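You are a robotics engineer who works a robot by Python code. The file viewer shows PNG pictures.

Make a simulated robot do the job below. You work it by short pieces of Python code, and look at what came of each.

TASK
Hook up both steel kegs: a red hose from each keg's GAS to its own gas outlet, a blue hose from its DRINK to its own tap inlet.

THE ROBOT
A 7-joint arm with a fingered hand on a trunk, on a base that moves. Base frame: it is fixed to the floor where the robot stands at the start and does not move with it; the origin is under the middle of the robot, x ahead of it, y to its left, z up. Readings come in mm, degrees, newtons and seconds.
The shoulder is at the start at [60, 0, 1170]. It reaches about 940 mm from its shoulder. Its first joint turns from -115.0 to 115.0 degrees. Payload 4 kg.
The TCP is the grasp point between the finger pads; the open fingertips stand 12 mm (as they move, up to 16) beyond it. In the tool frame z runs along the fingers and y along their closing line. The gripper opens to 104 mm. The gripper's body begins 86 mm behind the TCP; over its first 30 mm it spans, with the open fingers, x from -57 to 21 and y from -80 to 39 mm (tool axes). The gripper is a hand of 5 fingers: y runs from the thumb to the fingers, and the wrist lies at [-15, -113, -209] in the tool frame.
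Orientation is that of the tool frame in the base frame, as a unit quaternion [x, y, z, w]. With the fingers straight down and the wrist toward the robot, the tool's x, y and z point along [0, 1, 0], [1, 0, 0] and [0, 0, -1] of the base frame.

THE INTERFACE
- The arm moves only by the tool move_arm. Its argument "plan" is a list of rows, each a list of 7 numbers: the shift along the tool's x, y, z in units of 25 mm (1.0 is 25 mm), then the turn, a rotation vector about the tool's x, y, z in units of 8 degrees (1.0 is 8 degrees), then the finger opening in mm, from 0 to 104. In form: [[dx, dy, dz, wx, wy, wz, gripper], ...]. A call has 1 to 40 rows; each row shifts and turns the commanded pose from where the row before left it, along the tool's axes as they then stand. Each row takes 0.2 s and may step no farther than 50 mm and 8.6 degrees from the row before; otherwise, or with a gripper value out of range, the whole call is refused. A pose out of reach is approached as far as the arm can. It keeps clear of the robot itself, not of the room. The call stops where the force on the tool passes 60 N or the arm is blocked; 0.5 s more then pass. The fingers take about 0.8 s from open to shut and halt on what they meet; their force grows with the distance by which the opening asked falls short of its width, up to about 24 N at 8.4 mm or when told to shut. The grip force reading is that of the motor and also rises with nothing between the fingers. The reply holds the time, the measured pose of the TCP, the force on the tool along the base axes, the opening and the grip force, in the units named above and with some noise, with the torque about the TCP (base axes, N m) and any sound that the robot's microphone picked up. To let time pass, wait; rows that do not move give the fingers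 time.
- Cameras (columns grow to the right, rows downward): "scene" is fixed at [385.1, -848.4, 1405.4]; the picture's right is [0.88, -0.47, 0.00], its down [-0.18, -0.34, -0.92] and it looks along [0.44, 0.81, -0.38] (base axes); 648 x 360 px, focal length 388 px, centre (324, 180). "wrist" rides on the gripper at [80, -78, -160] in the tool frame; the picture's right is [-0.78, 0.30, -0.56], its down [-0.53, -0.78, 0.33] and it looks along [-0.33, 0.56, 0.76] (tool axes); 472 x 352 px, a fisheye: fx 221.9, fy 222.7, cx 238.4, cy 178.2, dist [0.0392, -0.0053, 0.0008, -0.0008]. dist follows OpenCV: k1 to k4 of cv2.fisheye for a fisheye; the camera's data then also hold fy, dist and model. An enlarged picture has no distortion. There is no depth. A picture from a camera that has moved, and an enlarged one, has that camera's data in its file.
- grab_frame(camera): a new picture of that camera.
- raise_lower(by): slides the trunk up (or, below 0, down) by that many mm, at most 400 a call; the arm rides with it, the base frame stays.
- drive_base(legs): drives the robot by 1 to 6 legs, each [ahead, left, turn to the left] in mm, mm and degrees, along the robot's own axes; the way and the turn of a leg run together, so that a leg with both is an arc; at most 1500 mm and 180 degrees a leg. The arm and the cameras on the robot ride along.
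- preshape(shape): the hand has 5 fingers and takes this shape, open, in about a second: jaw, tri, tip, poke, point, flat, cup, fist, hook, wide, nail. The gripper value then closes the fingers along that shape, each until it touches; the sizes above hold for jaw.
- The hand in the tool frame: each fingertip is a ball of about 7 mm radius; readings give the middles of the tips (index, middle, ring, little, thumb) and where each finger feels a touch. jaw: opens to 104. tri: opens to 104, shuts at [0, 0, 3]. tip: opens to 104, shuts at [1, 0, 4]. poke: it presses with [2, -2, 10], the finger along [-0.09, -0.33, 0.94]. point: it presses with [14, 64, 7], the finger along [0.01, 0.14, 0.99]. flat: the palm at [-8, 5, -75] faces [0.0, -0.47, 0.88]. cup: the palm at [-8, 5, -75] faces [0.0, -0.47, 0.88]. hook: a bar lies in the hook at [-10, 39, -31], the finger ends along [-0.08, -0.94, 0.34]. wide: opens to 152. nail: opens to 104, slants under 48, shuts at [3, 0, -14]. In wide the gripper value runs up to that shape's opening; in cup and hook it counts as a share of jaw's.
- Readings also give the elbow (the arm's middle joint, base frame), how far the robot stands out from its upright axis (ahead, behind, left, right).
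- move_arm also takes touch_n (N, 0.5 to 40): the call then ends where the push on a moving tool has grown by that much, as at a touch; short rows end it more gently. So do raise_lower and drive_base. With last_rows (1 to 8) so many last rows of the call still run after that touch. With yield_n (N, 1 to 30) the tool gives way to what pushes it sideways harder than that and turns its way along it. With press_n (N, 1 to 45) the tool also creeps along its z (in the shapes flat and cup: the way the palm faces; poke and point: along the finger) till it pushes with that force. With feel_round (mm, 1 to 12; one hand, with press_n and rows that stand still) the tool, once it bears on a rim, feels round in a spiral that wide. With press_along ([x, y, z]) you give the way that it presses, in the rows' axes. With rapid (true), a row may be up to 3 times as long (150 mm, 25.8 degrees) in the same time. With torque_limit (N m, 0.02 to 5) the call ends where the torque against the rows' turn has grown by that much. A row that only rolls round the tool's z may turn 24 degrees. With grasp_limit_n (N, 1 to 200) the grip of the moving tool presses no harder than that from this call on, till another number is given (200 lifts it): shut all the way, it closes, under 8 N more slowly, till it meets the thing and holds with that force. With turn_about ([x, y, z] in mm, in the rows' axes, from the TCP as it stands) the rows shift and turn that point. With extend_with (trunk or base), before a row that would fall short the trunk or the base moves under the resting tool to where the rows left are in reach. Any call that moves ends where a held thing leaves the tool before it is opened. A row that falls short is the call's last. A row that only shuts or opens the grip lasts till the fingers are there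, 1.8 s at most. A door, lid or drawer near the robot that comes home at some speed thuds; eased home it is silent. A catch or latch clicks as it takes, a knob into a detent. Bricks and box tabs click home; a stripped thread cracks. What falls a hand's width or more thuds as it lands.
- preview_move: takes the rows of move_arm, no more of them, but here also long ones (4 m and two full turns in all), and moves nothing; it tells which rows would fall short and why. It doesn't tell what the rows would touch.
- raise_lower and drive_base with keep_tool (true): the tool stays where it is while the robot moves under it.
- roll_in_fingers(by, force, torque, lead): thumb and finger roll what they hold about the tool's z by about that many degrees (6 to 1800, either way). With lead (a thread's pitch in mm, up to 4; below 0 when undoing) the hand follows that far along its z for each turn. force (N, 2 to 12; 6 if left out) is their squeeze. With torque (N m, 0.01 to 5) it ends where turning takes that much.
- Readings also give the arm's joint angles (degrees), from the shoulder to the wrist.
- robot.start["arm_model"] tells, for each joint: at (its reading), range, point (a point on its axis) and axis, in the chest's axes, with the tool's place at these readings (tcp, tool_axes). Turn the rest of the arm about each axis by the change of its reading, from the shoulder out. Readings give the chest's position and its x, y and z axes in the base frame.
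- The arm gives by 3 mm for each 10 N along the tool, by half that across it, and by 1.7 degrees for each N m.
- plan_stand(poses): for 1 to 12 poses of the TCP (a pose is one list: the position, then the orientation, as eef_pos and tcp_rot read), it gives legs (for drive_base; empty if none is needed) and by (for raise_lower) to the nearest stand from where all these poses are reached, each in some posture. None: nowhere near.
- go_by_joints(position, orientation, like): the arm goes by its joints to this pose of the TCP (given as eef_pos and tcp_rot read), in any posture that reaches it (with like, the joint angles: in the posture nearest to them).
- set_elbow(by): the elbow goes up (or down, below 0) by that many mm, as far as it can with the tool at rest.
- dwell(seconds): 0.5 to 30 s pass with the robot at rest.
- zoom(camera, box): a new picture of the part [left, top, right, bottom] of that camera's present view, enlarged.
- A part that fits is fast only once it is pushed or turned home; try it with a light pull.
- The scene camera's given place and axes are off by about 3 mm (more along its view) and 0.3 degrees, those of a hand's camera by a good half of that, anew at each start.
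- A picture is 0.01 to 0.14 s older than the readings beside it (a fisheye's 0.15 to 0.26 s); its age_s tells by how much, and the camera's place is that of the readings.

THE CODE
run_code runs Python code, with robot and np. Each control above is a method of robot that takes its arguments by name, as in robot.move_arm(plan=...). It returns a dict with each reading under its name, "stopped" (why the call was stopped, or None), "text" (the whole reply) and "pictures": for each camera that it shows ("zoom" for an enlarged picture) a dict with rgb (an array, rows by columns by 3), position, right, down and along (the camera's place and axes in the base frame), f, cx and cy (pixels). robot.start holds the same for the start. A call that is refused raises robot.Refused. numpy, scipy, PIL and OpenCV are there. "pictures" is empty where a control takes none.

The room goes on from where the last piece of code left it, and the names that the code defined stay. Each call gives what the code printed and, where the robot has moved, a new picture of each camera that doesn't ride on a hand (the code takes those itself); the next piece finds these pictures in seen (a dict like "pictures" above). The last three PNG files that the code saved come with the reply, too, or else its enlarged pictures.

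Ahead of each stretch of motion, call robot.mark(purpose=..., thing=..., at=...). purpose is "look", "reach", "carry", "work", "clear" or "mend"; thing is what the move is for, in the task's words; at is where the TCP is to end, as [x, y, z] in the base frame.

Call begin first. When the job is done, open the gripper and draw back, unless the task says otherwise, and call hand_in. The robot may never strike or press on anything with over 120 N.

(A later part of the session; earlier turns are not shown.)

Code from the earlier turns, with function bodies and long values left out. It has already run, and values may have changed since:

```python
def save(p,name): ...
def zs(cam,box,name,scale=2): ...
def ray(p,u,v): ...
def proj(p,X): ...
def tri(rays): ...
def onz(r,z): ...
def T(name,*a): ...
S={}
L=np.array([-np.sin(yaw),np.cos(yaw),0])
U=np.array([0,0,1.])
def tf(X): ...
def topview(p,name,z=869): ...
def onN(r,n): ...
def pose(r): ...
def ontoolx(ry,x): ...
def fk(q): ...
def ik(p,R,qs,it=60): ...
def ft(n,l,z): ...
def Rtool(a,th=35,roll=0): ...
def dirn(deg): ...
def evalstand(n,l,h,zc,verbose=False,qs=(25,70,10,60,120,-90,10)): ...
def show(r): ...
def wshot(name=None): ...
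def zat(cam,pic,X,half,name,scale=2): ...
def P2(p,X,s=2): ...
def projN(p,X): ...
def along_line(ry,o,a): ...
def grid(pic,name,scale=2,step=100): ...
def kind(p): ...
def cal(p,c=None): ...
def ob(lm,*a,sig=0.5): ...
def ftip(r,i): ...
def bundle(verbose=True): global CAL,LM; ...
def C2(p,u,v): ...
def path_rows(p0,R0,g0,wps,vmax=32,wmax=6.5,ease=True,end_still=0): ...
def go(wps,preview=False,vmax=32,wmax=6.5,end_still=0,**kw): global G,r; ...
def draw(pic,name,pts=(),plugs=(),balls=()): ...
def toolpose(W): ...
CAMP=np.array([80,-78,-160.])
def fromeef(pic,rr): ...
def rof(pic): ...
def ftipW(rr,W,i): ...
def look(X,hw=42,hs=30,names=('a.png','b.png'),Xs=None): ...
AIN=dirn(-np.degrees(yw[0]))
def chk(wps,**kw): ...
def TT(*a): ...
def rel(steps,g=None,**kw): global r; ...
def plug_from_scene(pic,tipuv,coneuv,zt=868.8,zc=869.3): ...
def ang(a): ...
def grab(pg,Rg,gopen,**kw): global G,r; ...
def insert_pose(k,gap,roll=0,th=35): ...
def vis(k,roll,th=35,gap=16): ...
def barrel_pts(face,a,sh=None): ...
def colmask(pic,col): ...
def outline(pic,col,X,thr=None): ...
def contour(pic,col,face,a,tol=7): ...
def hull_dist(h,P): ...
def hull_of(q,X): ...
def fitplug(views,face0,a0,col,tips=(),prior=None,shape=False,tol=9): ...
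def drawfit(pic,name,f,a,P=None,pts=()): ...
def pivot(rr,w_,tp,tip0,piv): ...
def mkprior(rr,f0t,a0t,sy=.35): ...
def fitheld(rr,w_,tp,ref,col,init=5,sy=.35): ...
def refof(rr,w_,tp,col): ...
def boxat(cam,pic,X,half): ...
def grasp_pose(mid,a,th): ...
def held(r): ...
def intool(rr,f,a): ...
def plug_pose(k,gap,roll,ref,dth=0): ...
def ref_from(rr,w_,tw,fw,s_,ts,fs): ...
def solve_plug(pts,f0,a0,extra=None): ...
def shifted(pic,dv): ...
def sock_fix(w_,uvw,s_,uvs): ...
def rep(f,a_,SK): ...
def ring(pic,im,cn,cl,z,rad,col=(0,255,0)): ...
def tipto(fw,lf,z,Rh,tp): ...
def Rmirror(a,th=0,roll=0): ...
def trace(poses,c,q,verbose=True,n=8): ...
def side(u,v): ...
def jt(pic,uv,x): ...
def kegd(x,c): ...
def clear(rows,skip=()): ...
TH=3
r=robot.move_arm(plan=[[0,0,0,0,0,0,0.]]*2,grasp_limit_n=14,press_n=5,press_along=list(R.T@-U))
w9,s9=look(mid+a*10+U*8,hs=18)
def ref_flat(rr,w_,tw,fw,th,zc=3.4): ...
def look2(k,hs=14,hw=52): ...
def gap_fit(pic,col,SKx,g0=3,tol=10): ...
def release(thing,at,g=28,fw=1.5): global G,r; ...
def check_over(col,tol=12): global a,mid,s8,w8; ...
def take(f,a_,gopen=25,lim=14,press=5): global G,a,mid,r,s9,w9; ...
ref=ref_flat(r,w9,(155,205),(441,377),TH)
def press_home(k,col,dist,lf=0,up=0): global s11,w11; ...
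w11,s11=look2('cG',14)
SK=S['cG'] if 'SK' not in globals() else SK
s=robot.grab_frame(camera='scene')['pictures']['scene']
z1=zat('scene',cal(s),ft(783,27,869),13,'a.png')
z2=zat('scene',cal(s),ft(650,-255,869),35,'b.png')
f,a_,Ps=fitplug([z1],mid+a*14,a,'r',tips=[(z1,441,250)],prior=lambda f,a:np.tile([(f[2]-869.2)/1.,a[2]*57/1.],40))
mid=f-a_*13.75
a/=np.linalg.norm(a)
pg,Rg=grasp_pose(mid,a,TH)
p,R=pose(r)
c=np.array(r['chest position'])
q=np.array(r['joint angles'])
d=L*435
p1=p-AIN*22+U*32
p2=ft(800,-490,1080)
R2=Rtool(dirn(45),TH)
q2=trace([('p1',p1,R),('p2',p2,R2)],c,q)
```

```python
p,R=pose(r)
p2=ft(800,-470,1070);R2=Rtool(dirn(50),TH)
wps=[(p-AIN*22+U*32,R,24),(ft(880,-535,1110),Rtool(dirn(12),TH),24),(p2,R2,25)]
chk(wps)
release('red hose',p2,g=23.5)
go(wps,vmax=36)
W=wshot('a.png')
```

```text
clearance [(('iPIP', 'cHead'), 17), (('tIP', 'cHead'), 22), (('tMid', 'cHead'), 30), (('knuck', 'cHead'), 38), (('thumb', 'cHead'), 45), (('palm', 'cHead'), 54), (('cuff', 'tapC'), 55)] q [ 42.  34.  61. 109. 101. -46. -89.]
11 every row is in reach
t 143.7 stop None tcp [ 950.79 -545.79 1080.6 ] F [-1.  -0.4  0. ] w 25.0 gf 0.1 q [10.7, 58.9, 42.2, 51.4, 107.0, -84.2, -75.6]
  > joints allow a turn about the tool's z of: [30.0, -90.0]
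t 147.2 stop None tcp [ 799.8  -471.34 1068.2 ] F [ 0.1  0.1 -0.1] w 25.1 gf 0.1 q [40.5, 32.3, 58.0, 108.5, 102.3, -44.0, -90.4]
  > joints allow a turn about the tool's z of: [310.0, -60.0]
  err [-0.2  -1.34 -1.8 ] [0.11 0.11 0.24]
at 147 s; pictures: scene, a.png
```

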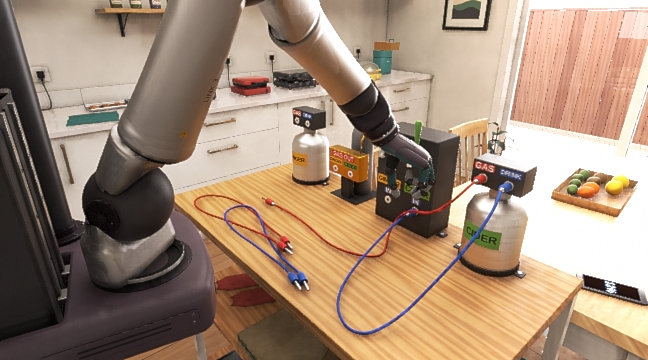

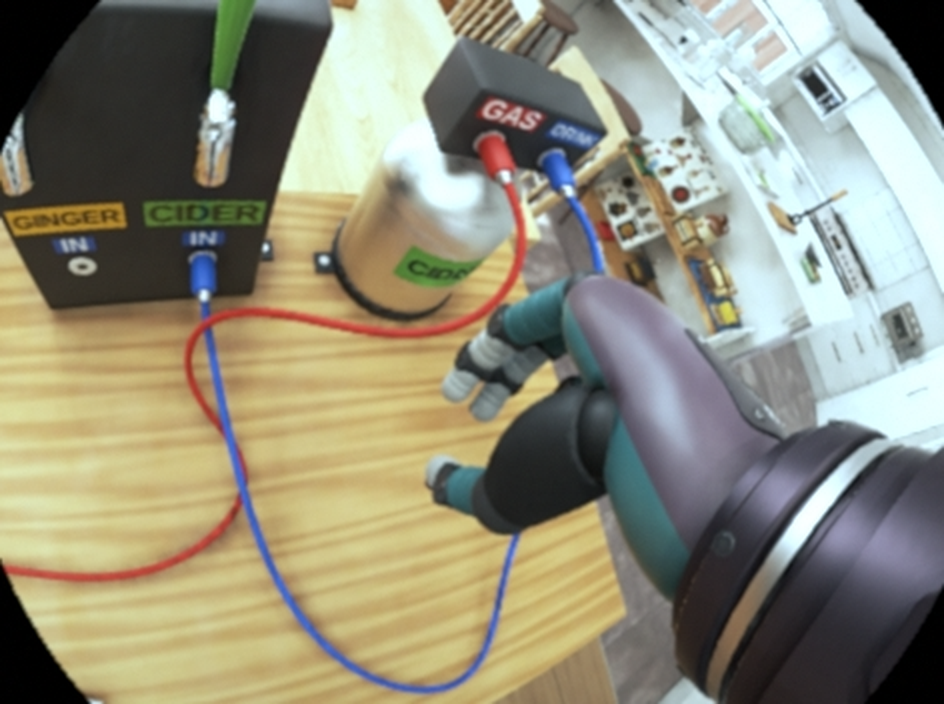

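```python
robot.mark(purpose='reach',thing='red hose',at=list(pg))
d=L*435
r=robot.drive_base(legs=[[float(d[0]),float(d[1]),0]]);show(r);print(tf(np.array(r['chest position'])),r['text'].split('robot x')[1].split('\n')[0])
W=fromeef(wshot('a.png'),r)
wps=[(pg+U*70-a*8,Rtool(dirn(84),TH),25),(pg+U*22,Rg,25)]
chk(wps)
```

```text
t 150.1 stop None tcp [ 798.63  -37.89 1067.6 ] F [-0.5  0.2  0.1] w 25.1 gf 0.1 q [40.4, 32.3, 58.1, 108.5, 102.3, -44.1, -90.3]
[ 246.24   76.44 1168.7 ] , y, heading: [222.1, 130.1, 0.1]
clearance [(('tIP', 'table'), 42), (('knuck', 'table'), 55), (('iPIP', 'table'), 57), (('tMid', 'table'), 67), (('thumb', 'table'), 88), (('palm', 'table'), 95), (('iPIP', 'gKeg'), 137)] q [ 39.  58.  49. 115.  51. -24. -86.]
9 every row is in reach
at 150 s; pictures: scene, a.png
```

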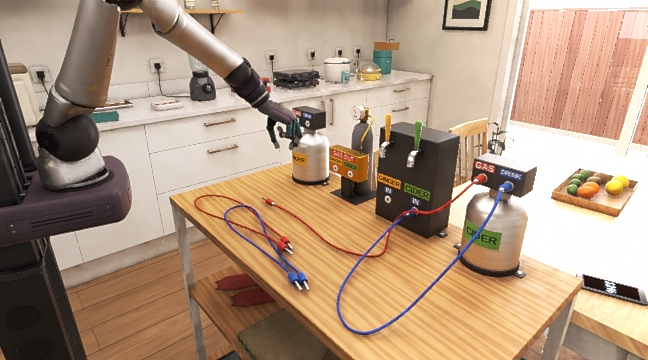

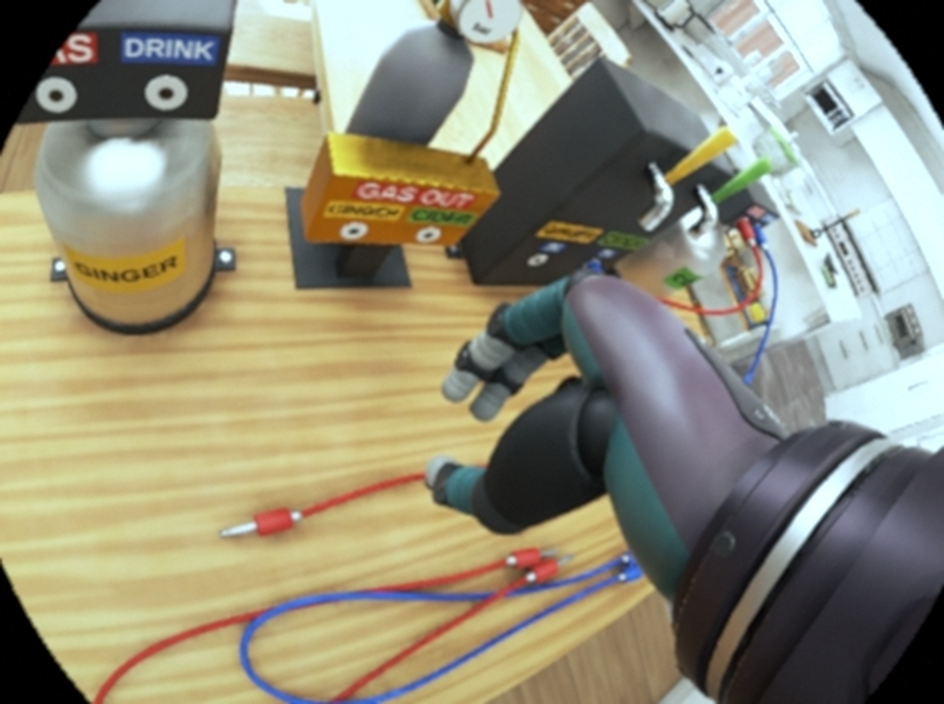

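```python
s=robot.grab_frame(camera='scene')['pictures']['scene']
wg=fromeef(zat('wrist',cal(W),(S['gG']+S['gD'])/2,45,'a.png'),r);draw(wg,'a.png',pts=[S['gG'],S['gD']])
wm=fromeef(zat('wrist',cal(W),(S['mG']+S['mC'])/2,40,'b.png'),r);draw(wm,'b.png',pts=[S['mG'],S['mC']])
sg=zat('scene',cal(s),(S['gG']+S['gD'])/2,14,'c.png');draw(sg,'c.png',pts=[S['gG'],S['gD']])
```

```text
at 150 s; pictures: a.png, b.png, c.png
```

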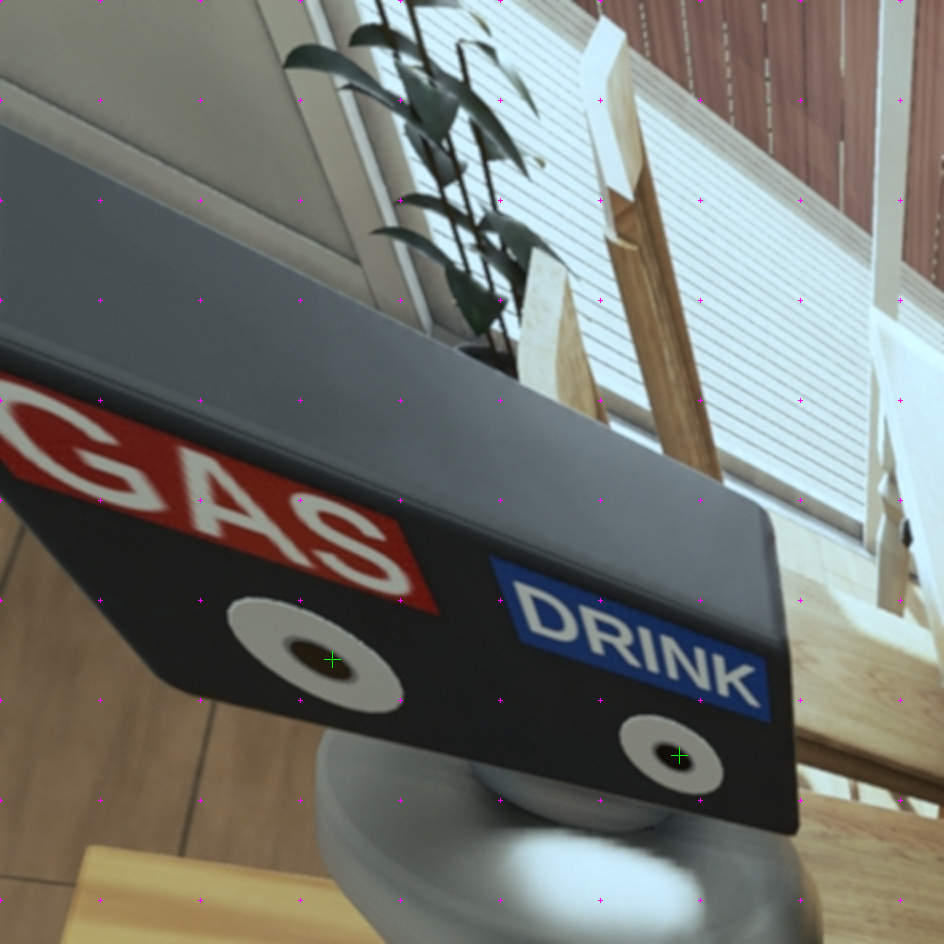

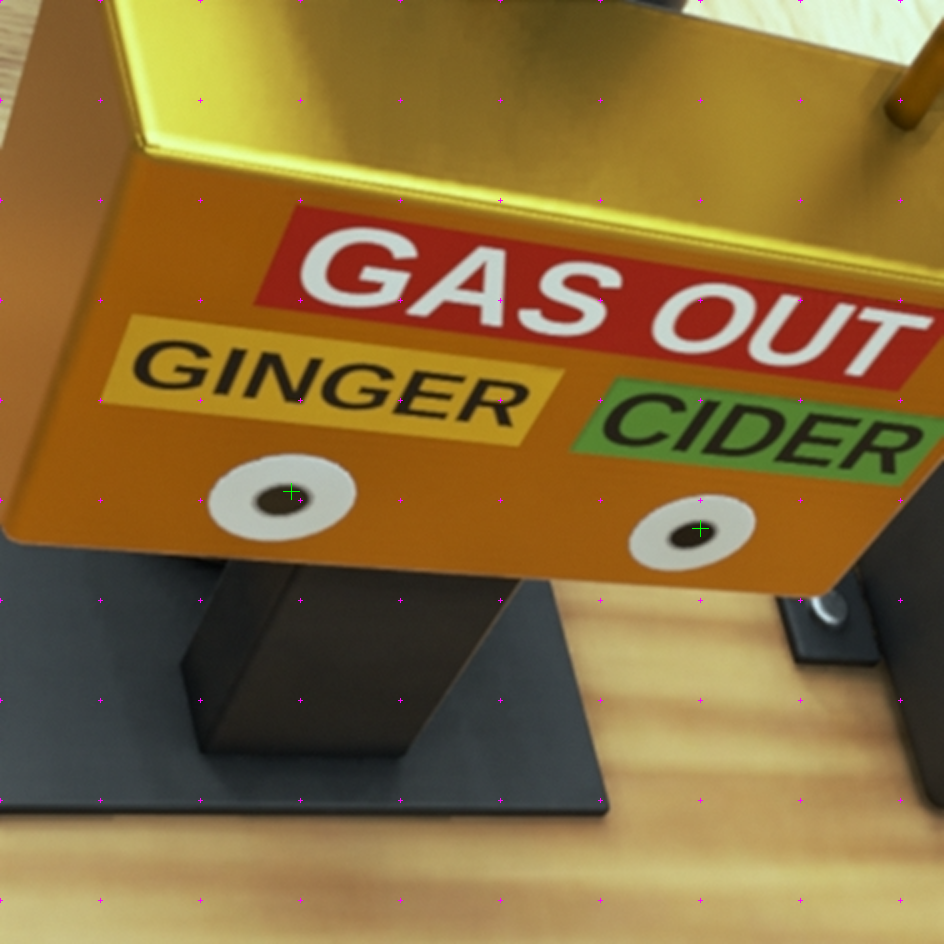

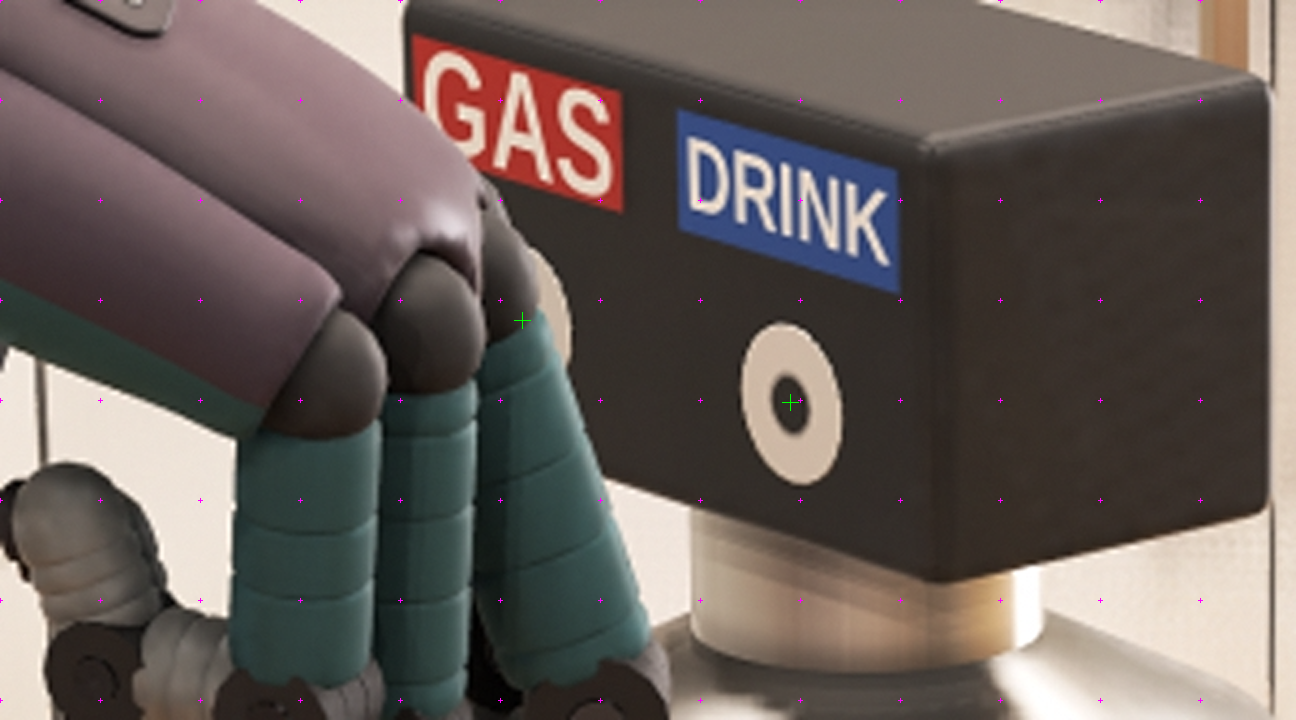

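```python
BACK=6.5
pg,Rg=grasp_pose(mid,a,TH)
wps=[(pg+U*70-a*8,Rtool(dirn(84),TH),25),(pg+U*22,Rg,25)]
robot.mark(purpose='reach',thing='red hose',at=list(pg))
go(wps,vmax=36,end_still=2)
f,a_=check_over('r')
```

```text
t 152.4 stop None tcp [782.49  18.56 895.2 ] F [ 0.1 -0.2  0.6] w 25.1 gf 0.1 q [39.3, 57.3, 49.2, 114.5, 51.8, -23.1, -87.4]
  > mean force: [0.19, 0.31, -0.24]
  > joints allow a turn about the tool's z of: [350.0, -200.0]
  err [0.46 0.94 0.9 ] [-0.    0.19 -0.09]
was [780.82  24.26 869.  ] 91.8 now [780.49  25.74 869.05] 91.8
at 152 s; pictures: scene, a.png, b.png
```

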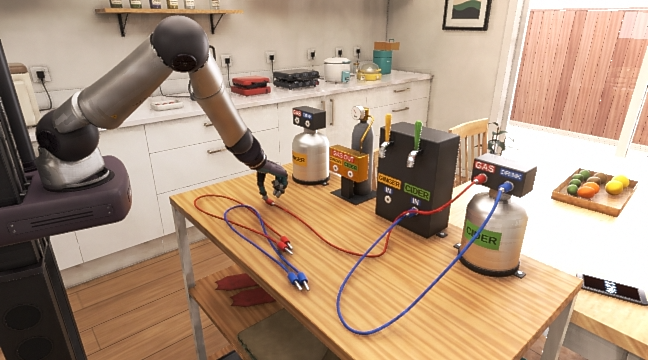

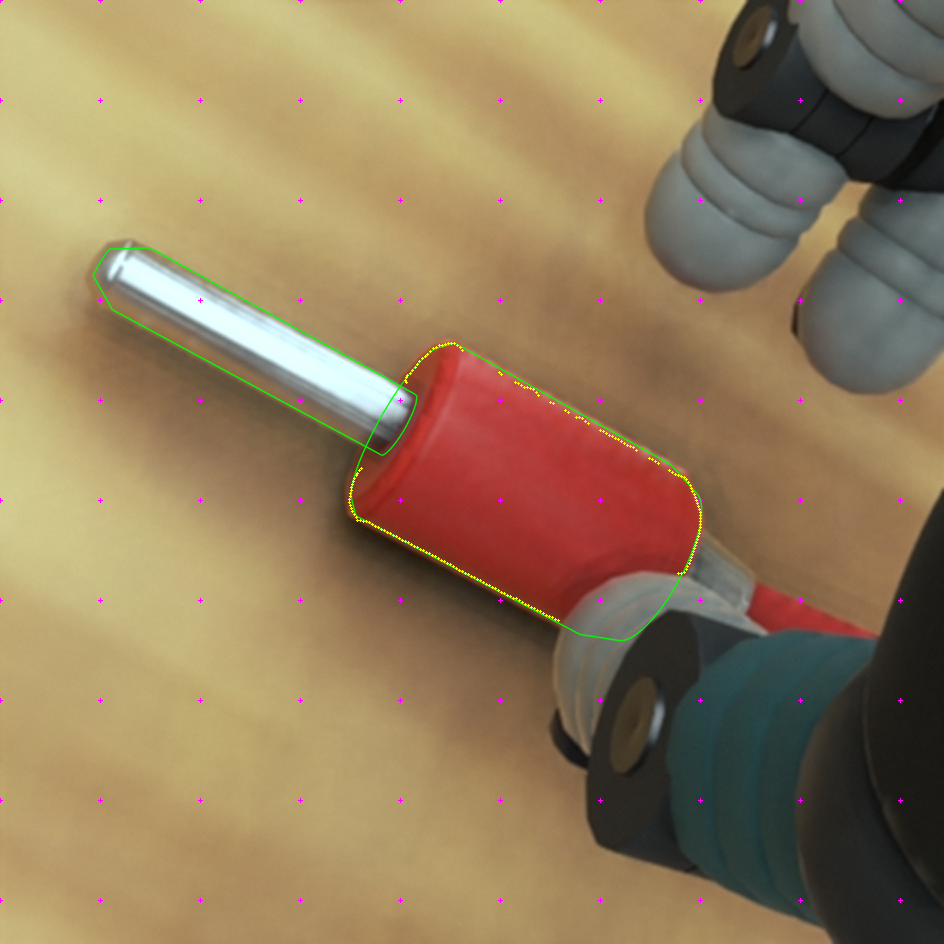

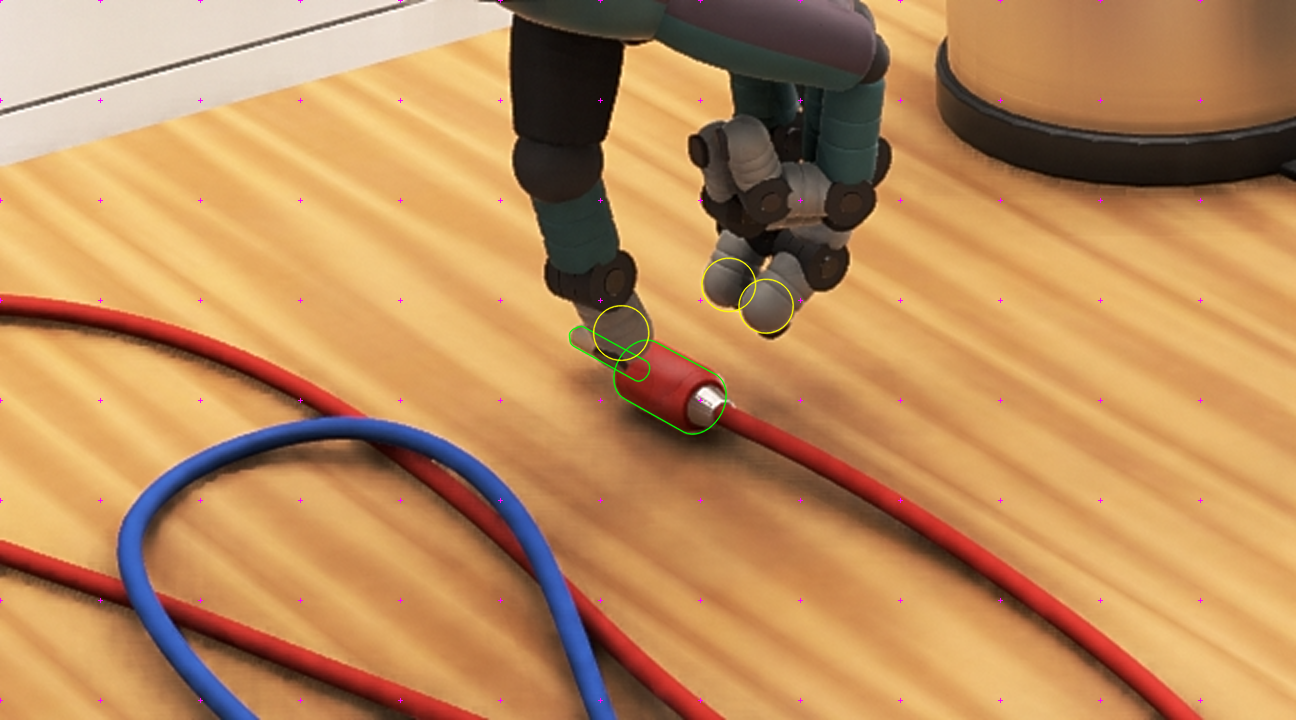

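```python
take(f,a_)
```

```text
t 154.4 stop stopped in row 6: the force on the tool changed by as much as was asked; the commanded pose now lies on the row's line, as far along as the tool got tcp [781.95  17.97 871.6 ] F [-0.3 -0.   0.9] w 26.1 gf 0.1 q [40.4, 63.1, 50.1, 113.7, 46.2, -26.6, -86.4]
  > touch: [-, [-13.2, 16.7, 12.0], -, -, -]
  > joints allow a turn about the tool's z of: [350.0, -200.0]
  > stopped in row 6: the force on the tool changed by as much as was asked; the commanded pose now lies on the row's line, as far along as the tool got
  err [ 0.25 -1.14  2.3 ] [-0.12 -0.15 -0.03]
t 156.6 stop None tcp [782.81  17.26 871.5 ] F [1.  0.6 3.4] w 12.0 gf 13.4 q [40.5, 63.2, 50.1, 113.7, 45.9, -26.6, -86.3]
  > mean force: [0.22, 0.8, 4.79]
  > touch: [[7.1, 9.6, 4.8], [-7.7, 7.0, 4.0], -, -, [0.3, -10.2, 3.7]]
  > joints allow a turn about the tool's z of: [350.0, -200.0]
t 157.5 stop None tcp [781.09  17.34 879.6 ] F [ 0.3  0.5 -0.4] w 11.7 gf 14.3 q [40.3, 61.5, 50.0, 114.1, 47.5, -25.9, -86.5]
  > touch: [[7.5, 7.4, 3.7], [-7.9, 6.1, 3.1], -, -, [0.2, -9.2, 3.5]]
  > joints allow a turn about the tool's z of: [350.0, -200.0]
[[9.0, 14.1, 4.3], [-9.1, 11.6, 2.9], [-25.4, -5.2, -65.2], [-37.4, -5.8, -70.8], [0.2, -13.7, 2.6]]
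at 157 s; pictures: scene, a.png, b.png
```

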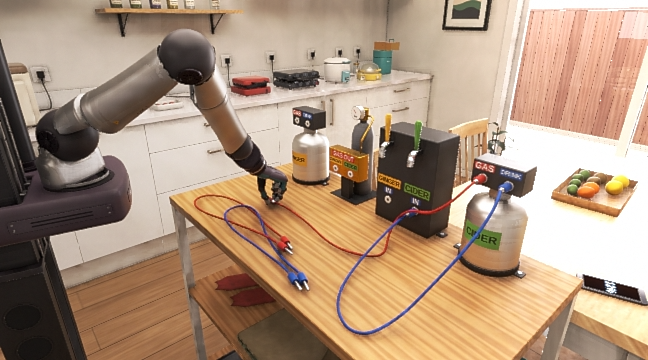

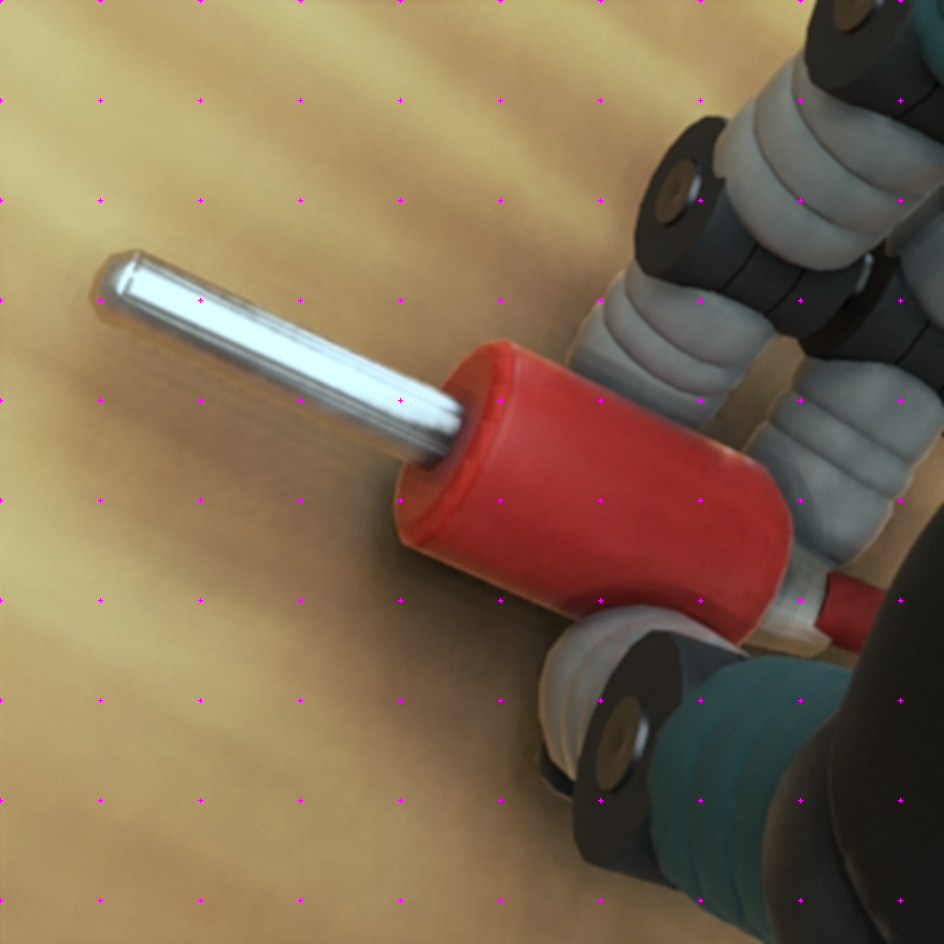

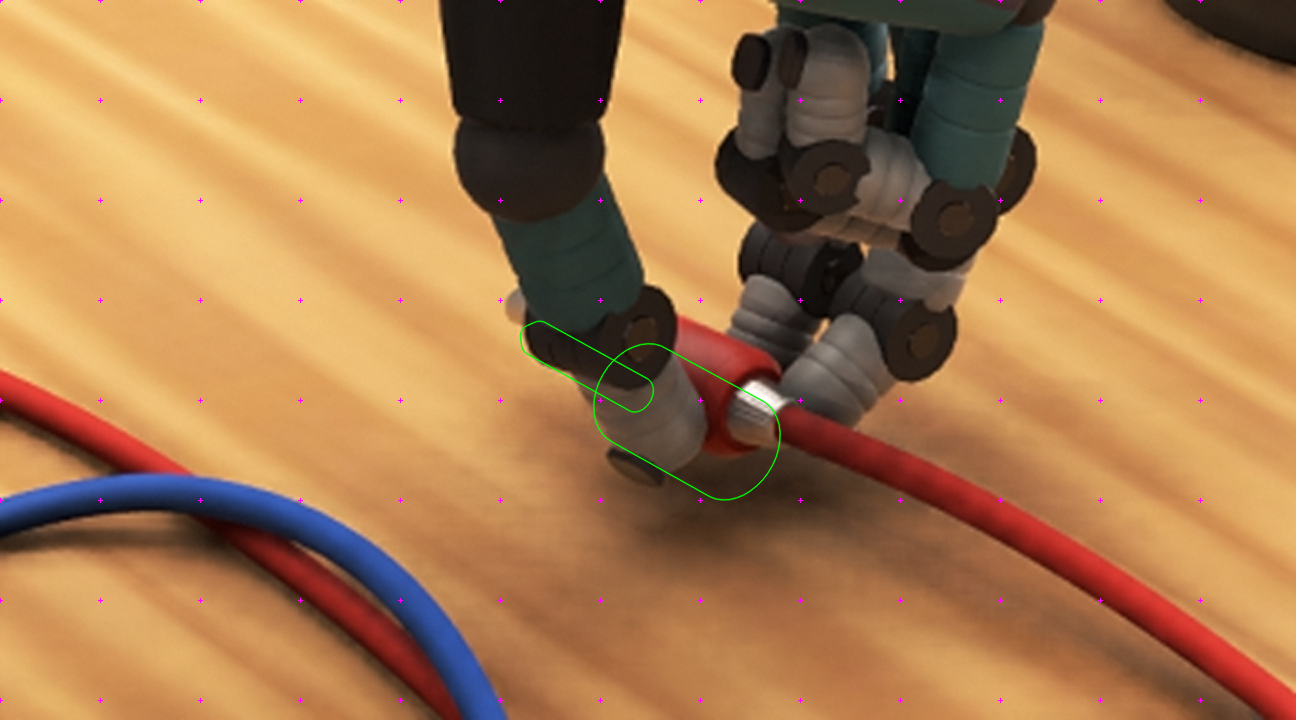

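```python
ref=ref_flat(r,w9,(124,290),(447,437),TH)
p,R=pose(r)
f,a_,Ps=fitplug([w9],p+R@ref[0],R@ref[1],'r',tips=[(w9,124,290)],prior=lambda f,a:np.tile([((R.T@(f-p))[2]-ref[0][2])/1.,a[2]*57/1.5],40));drawfit(w9,'a.png',f,a_,Ps[0])
print(R.T@(f-p),R.T@a_,ref)
for roll in (-10,-5,0):
    pi,Ri=plug_pose('mC',15,roll,ref,0)
    wps=[(ft(825,-15,930),Rtool(dirn(62),TH),0),(ft(878,-95,965),Rtool(dirn(18),TH,roll*.7),0),(pi-AIN*6,Ri,0),(pi,Ri,0)]
    chk(wps+[(pi+AIN*52,Ri,0)])
```

```text
Traceback (most recent call last):
  File "code96", line 1, in <module>
    ref=ref_flat(r,w9,(124,290),(447,437),TH)
  File "code68", line 4, in ref_flat
    o,d=C2(w_,*uv);o=R.T@(o-p);d=R.T@d;out.append(o+d*((np.array([0,0,zc])-o)@nrm)/(d@nrm))
        ~~^^^^^^^^
  File "code18", line 1, in C2
    def C2(p,u,v): return R2(cal(p),u,v)
                          ~~^^^^^^^^^^^^
TypeError: 'numpy.ndarray' object is not callable
at 157 s; pictures: none, as the robot has not moved
```

```python
import linecache,re
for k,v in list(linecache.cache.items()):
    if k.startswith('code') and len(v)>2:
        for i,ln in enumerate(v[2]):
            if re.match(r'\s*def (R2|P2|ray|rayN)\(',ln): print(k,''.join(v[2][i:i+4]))
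defs=set()
for k,v in list(linecache.cache.items()):
    if k.startswith('code') and len(v)>2:
        for ln in v[2]:
            m=re.match(r'def (\w+)\(',ln)
            if m: defs.add(m.group(1))
print([n for n in defs if not callable(globals().get(n))]);print(sorted(defs))
```

```text
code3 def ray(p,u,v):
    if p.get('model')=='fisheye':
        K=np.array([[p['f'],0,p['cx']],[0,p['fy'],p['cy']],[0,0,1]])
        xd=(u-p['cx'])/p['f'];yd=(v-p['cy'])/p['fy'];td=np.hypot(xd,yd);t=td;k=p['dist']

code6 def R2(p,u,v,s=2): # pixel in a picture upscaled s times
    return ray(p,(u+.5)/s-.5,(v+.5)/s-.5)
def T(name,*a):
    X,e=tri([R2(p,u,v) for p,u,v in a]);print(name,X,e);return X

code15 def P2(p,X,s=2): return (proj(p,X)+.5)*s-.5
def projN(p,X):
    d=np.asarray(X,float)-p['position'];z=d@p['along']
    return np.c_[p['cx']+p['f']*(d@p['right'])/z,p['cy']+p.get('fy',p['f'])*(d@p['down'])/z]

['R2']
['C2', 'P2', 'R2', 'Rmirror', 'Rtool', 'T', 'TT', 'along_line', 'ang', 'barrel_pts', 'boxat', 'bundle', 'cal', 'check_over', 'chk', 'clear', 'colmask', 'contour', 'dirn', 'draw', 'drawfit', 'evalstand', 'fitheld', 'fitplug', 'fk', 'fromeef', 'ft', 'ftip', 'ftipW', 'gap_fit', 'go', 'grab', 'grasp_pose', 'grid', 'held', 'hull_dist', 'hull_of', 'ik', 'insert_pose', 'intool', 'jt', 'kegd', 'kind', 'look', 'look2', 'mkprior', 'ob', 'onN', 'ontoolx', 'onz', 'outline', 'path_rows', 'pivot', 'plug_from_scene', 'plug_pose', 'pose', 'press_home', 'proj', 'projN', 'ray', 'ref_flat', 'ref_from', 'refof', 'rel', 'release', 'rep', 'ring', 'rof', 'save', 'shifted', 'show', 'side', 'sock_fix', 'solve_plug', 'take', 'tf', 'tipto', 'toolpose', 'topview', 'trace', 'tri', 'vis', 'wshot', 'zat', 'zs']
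at 157 s; pictures: none, as the robot has not moved
```

```python
def R2(p,u,v,s=2):
    return ray(p,(u+.5)/s-.5,(v+.5)/s-.5)
ref=ref_flat(r,w9,(124,290),(447,437),TH)
p,R=pose(r)
f,a_,Ps=fitplug([w9],p+R@ref[0],R@ref[1],'r',tips=[(w9,124,290)],prior=lambda f,a:np.tile([((R.T@(f-p))[2]-ref[0][2])/1.,a[2]*57/1.5],40));drawfit(w9,'a.png',f,a_,Ps[0])
print(R.T@(f-p),R.T@a_,ref)
for roll in (-10,-5,0):
    pi,Ri=plug_pose('mC',15,roll,ref,0)
    wps=[(ft(825,-15,930),Rtool(dirn(62),TH),0),(ft(878,-95,965),Rtool(dirn(18),TH,roll*.7),0),(pi-AIN*6,Ri,0),(pi,Ri,0)]
    chk(wps+[(pi+AIN*52,Ri,0)])
```

```text
tip [49.51 -3.53  5.99] face [21.73 -0.96  4.54] len 27.9
[21.69 -0.9   4.39] [ 1.   -0.07  0.05] (array([23.16, -1.09,  4.61]), array([ 0.99, -0.09,  0.05]))
clearance [(('thumb', 'manif'), -1), (('tMid', 'manif'), 2), (('tIP', 'manif'), 5), (('iPIP', 'manif'), 5), (('wrist', 'gHead'), 9), (('palm', 'manif'), 12), (('cam', 'gas'), 12)] q [  5.  75.  39.  44.  94. -86. -62.]
19 every row is in reach
clearance [(('cam', 'gas'), -3), (('thumb', 'manif'), 0), (('tMid', 'manif'), 2), (('tIP', 'manif'), 5), (('brk', 'gas'), 5), (('iPIP', 'manif'), 6), (('cuff', 'gas'), 11)] q [  7.  74.  42.  44.  96. -84. -65.]
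19 every row is in reach
clearance [(('cam', 'gas'), -18), (('brk', 'gas'), -9), (('thumb', 'manif'), 2), (('tMid', 'manif'), 2), (('tIP', 'manif'), 5), (('iPIP', 'manif'), 6), (('cuff', 'gas'), 9)] q [  9.  74.  44.  43.  99. -83. -67.]
19 every row is in reach
at 157 s; pictures: scene, a.png
```

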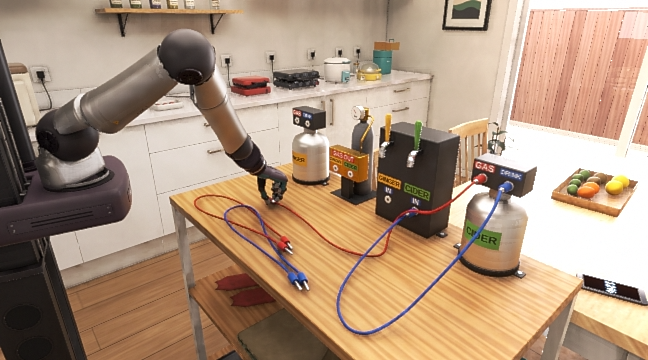

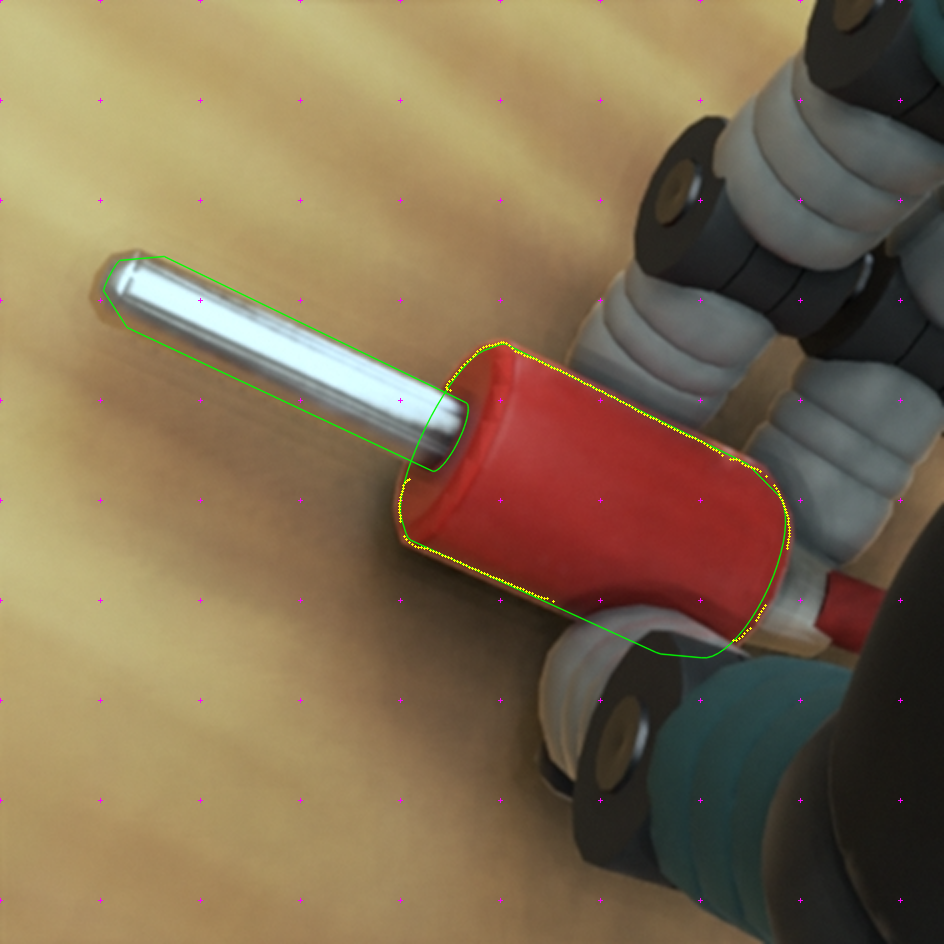

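```python
ref=(np.array([22.5,-1.2,3.8]),np.array([.995,-.08,.05])/np.linalg.norm([.995,-.08,.05]))
roll=-8.5
pi,Ri=plug_pose('mC',15,roll,ref,0);pi=pi-U*1.5
wps=[(ft(825,-15,930),Rtool(dirn(62),TH),0),(ft(878,-95,965),Rtool(dirn(18),TH,roll*.7),0),(pi-AIN*6,Ri,0),(pi,Ri,0)]
robot.mark(purpose='carry',thing='red hose',at=list(pi+AIN*44))
go(wps,vmax=36,wmax=6,end_still=2);print(r['fingertips'])
SK=S['mC'];w10,s10=look2('mC',14);draw(w10,'a.png',pts=[SK]);draw(s10,'b.png',pts=[SK])
```

```text
t 162.2 stop None tcp [ 914.78 -124.97  957.9 ] F [ 0.8  0.  -0.4] w 11.7 gf 14.9 q [13.4, 67.9, 43.9, 63.7, 91.9, -84.2, -54.0]
  > mean force: [0.09, 0.07, -0.14]
  > touch: [[8.2, 8.2, 4.0], [-8.3, 6.0, 3.2], -, -, [0.3, -9.0, 3.8]]
  > joints allow a turn about the tool's z of: [50.0, -90.0]
  err [ 2.16  1.99 -1.7 ] [ 0.3  -0.22  0.42]
[[9.0, 14.1, 4.3], [-8.9, 10.7, 3.4], [-25.4, -5.2, -65.2], [-37.4, -5.8, -70.8], [-1.1, -13.5, 2.0]]
at 162 s; pictures: scene, a.png, b.png
```

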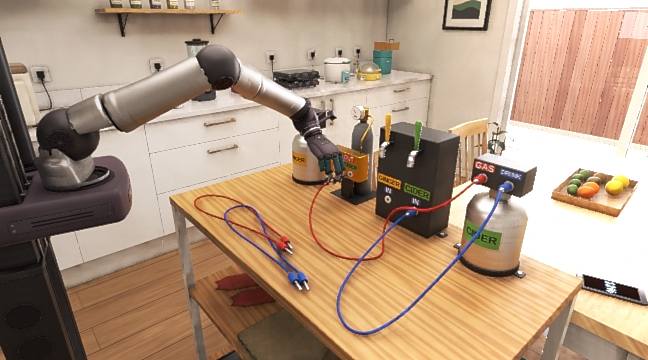

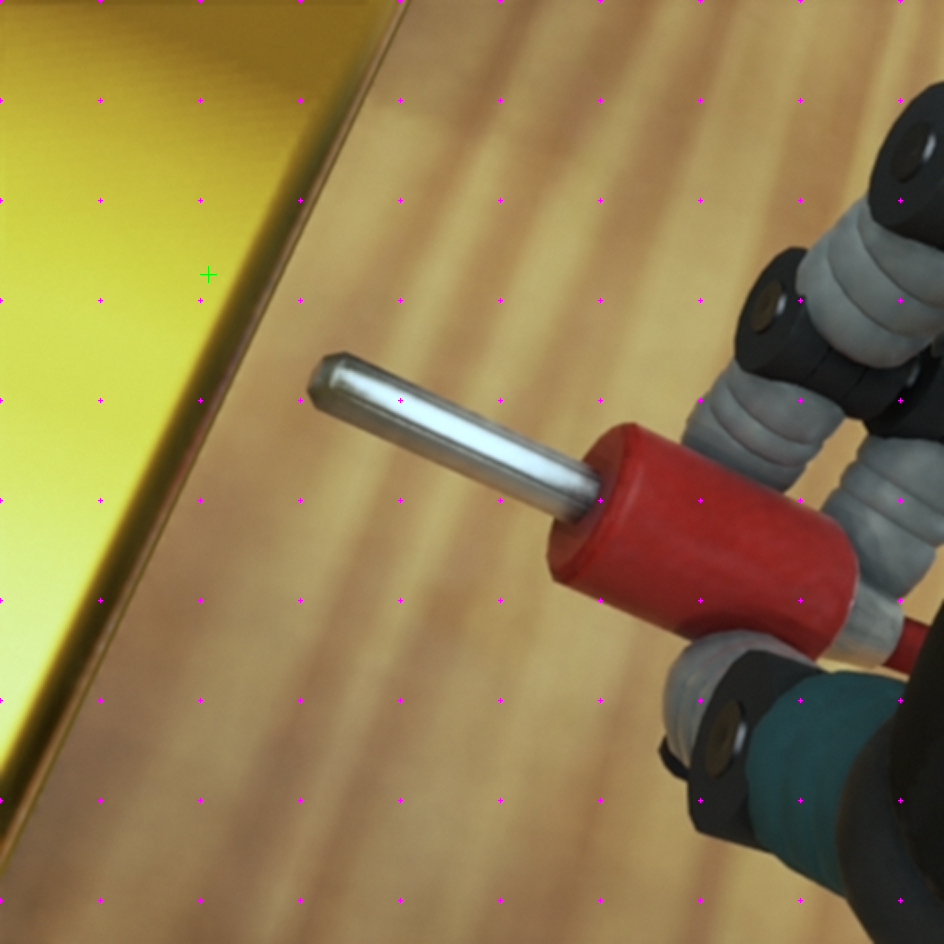

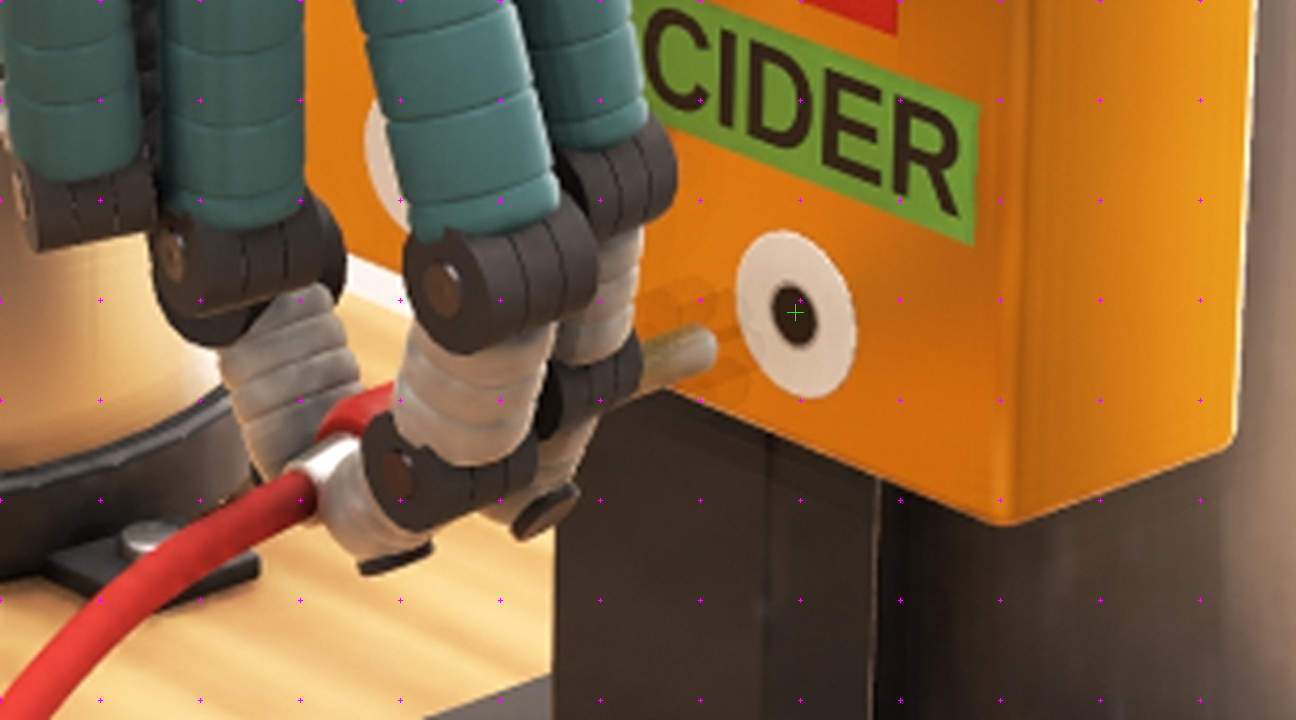

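```python
p,R=pose(r)
f,a_=solve_plug([(w10,337,381,26.5,2),(w10,585,492,0,3),(s10,697,348,26.5,4),(s10,301,494,-37,6)],p+R@ref[0],R@ref[1]);rep(f,a_,SK)
print('in tool',R.T@(f-p),R.T@a_)
drawfit(w10,'a.png',f,a_);drawfit(s10,'b.png',f,a_,pts=[f-a_*37,SK])
out=[robot.grab_frame(camera='wrist') for _ in range(4)]
print(out[0].keys())
for o in out: print(tf(o['pictures']['wrist']['position']),o.get('eef_pos'))
print(tf(p+R@CAMP))
```

```text
resid [ 0.5 -0.5 -1.6 -0.6 -2.6  0.6 -0.  -0.5]
ball centre from socket (fwd,left,up) [-15.12   3.04  -2.01] pitch 0.6 yaw 1.5
in tool [23.28 -1.29  3.03] [ 0.99 -0.1   0.04]
dict_keys(['stopped', 'text', 'taken', 'pictures'])
[ 992.99  -31.22 1110.9 ] None
[ 992.99  -31.22 1110.9 ] None
[ 992.99  -31.22 1110.9 ] None
[ 992.99  -31.22 1110.9 ] None
[ 992.4   -30.61 1110.06]
at 162 s; pictures: a.png, b.png
```

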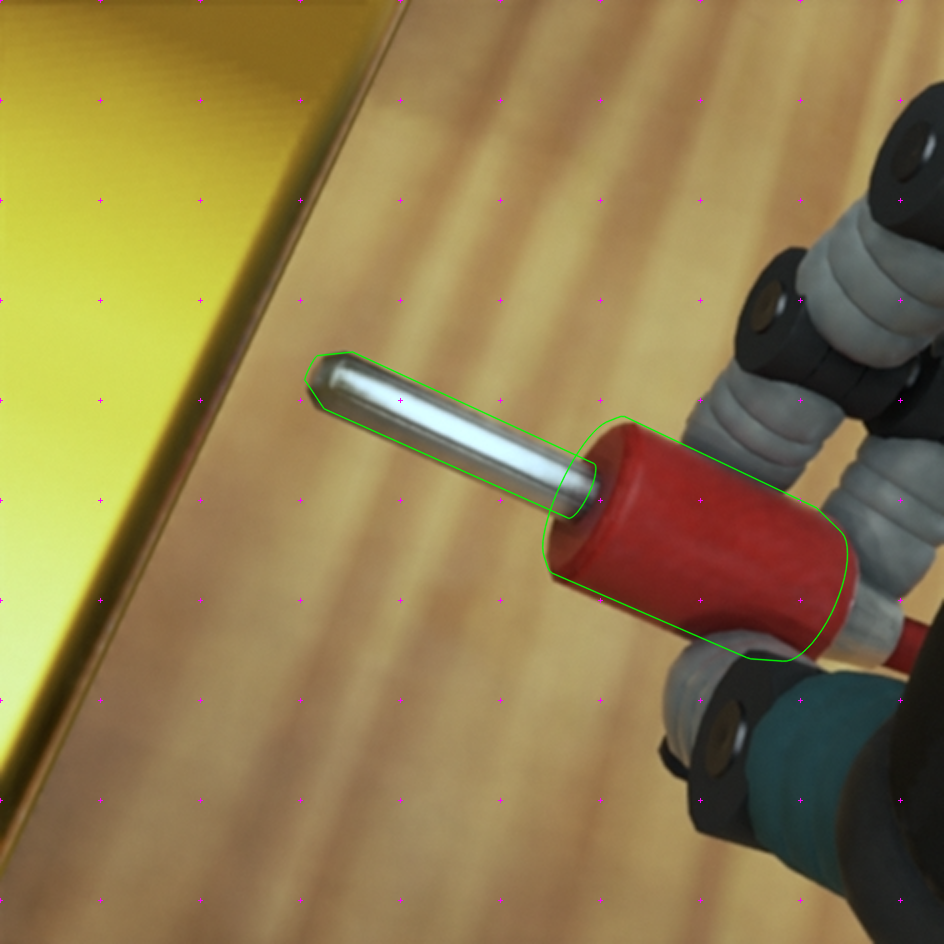

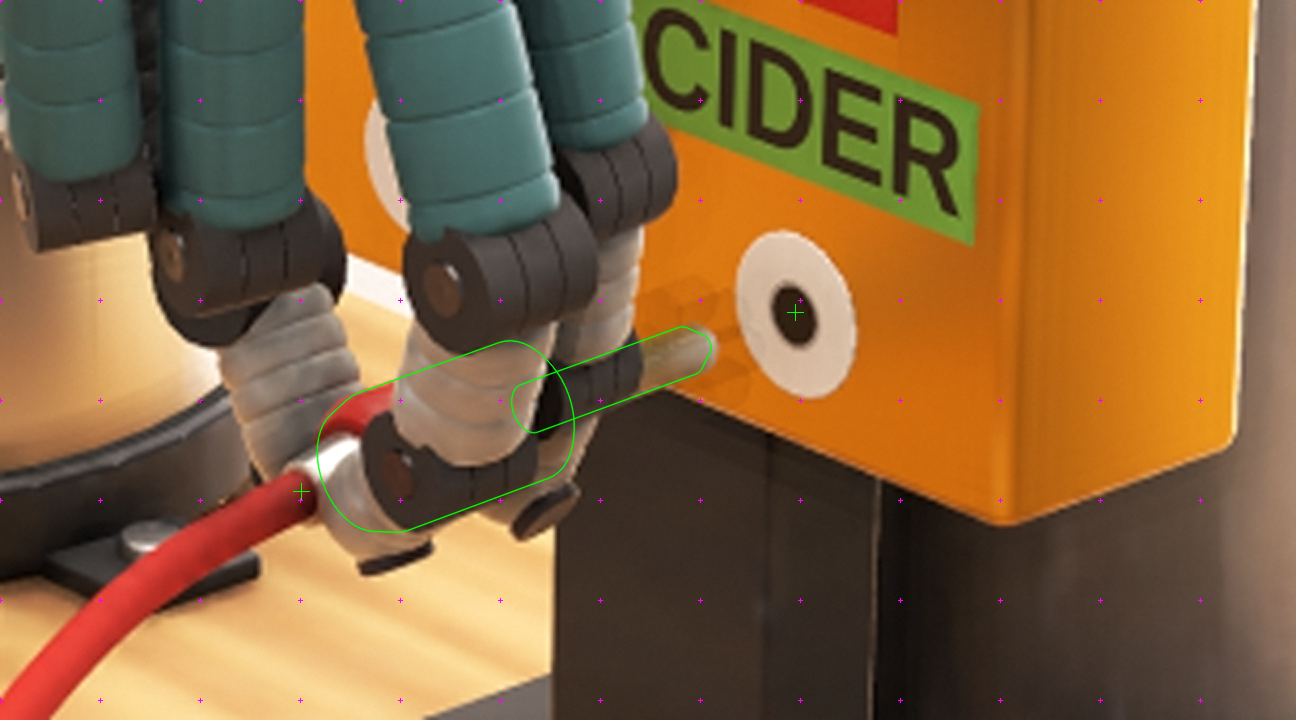

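```python
LL=np.cross(U,AIN)
def onface(ry,SKx):
    o,d=ry;return o+d*((SKx-o)@AIN)/(d@AIN)
# top edge height from the earlier picture (relative to the sockets seen there)
e1_=onface(C2(wm,500,215),SK);h1=onface(C2(wm,692,534),SK);print('edge above socket',(e1_-h1)[2])
for uv in [(409,1),(205,427),(1,848)]:
    X=onz(C2(w10,*uv),SK[2]+(e1_-h1)[2]);print('edge fwd',(X-SK)@AIN,tf(X))
for dn in (0,-1,-2):
    o,d=C2(s10,697,348);o2,d2=C2(s10,795,316);SKs=onface((o2,d2),SK)
    X=onface((o,d),SK+AIN*(-15+dn));print(dn,(X-SKs)@LL,(X-SKs)[2])
print(tf(SKs))
```

```text
edge above socket 63.00555104504451
edge fwd -0.13089383774502683 [ 979.85 -113.26 1021.56]
edge fwd -0.030642442100362436 [ 980.36  -79.44 1021.56]
edge fwd 0.13140336213659046 [ 980.81  -56.21 1021.56]
0 1.4150268037687386 -0.7293933223654676
-1 0.38052682512852287 -0.1483029395134281
-2 -0.6539731535114709 0.4327874433386114
[ 979.78 -128.84  958.08]
at 162 s; pictures: none, as the robot has not moved
```

```python
p,R=pose(r)
robot.mark(purpose='work',thing='red hose',at=list(p+AIN*41))
rel([(4,-.9,.4),(4,-.8,.4),(4,0,0),(4,0,0),(4,0,0),(4,0,0),(4,0,0)],touch_n=4);print(r['fingertips'])
w11,s11=look2('mC',14);draw(w11,'a.png');draw(s11,'b.png',pts=[SK])
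```

```text
t 164.4 stop stopped in row 7: the force on the tool changed by as much as was asked; the commanded pose now lies on the row's line, as far along as the tool got tcp [ 937.97 -129.4   959.5 ] F [ 1.5  0.6 -0.7] w 11.9 gf 13.7 q [10.9, 70.6, 43.5, 55.9, 91.8, -84.6, -58.2]
  > touch: [[7.4, 7.4, 4.2], [-8.1, 6.0, 3.3], -, -, [0.2, -9.1, 2.7]]
  > joints allow a turn about the tool's z of: [40.0, -100.0]
  > stopped in row 7: the force on the tool changed by as much as was asked; the commanded pose now lies on the row's line, as far along as the tool got
[[8.9, 11.9, 4.0], [-10.1, 10.0, 3.2], [-25.4, -5.2, -65.2], [-37.4, -5.8, -70.8], [-1.2, -14.2, 2.9]]
at 164 s; pictures: scene, a.png, b.png
```

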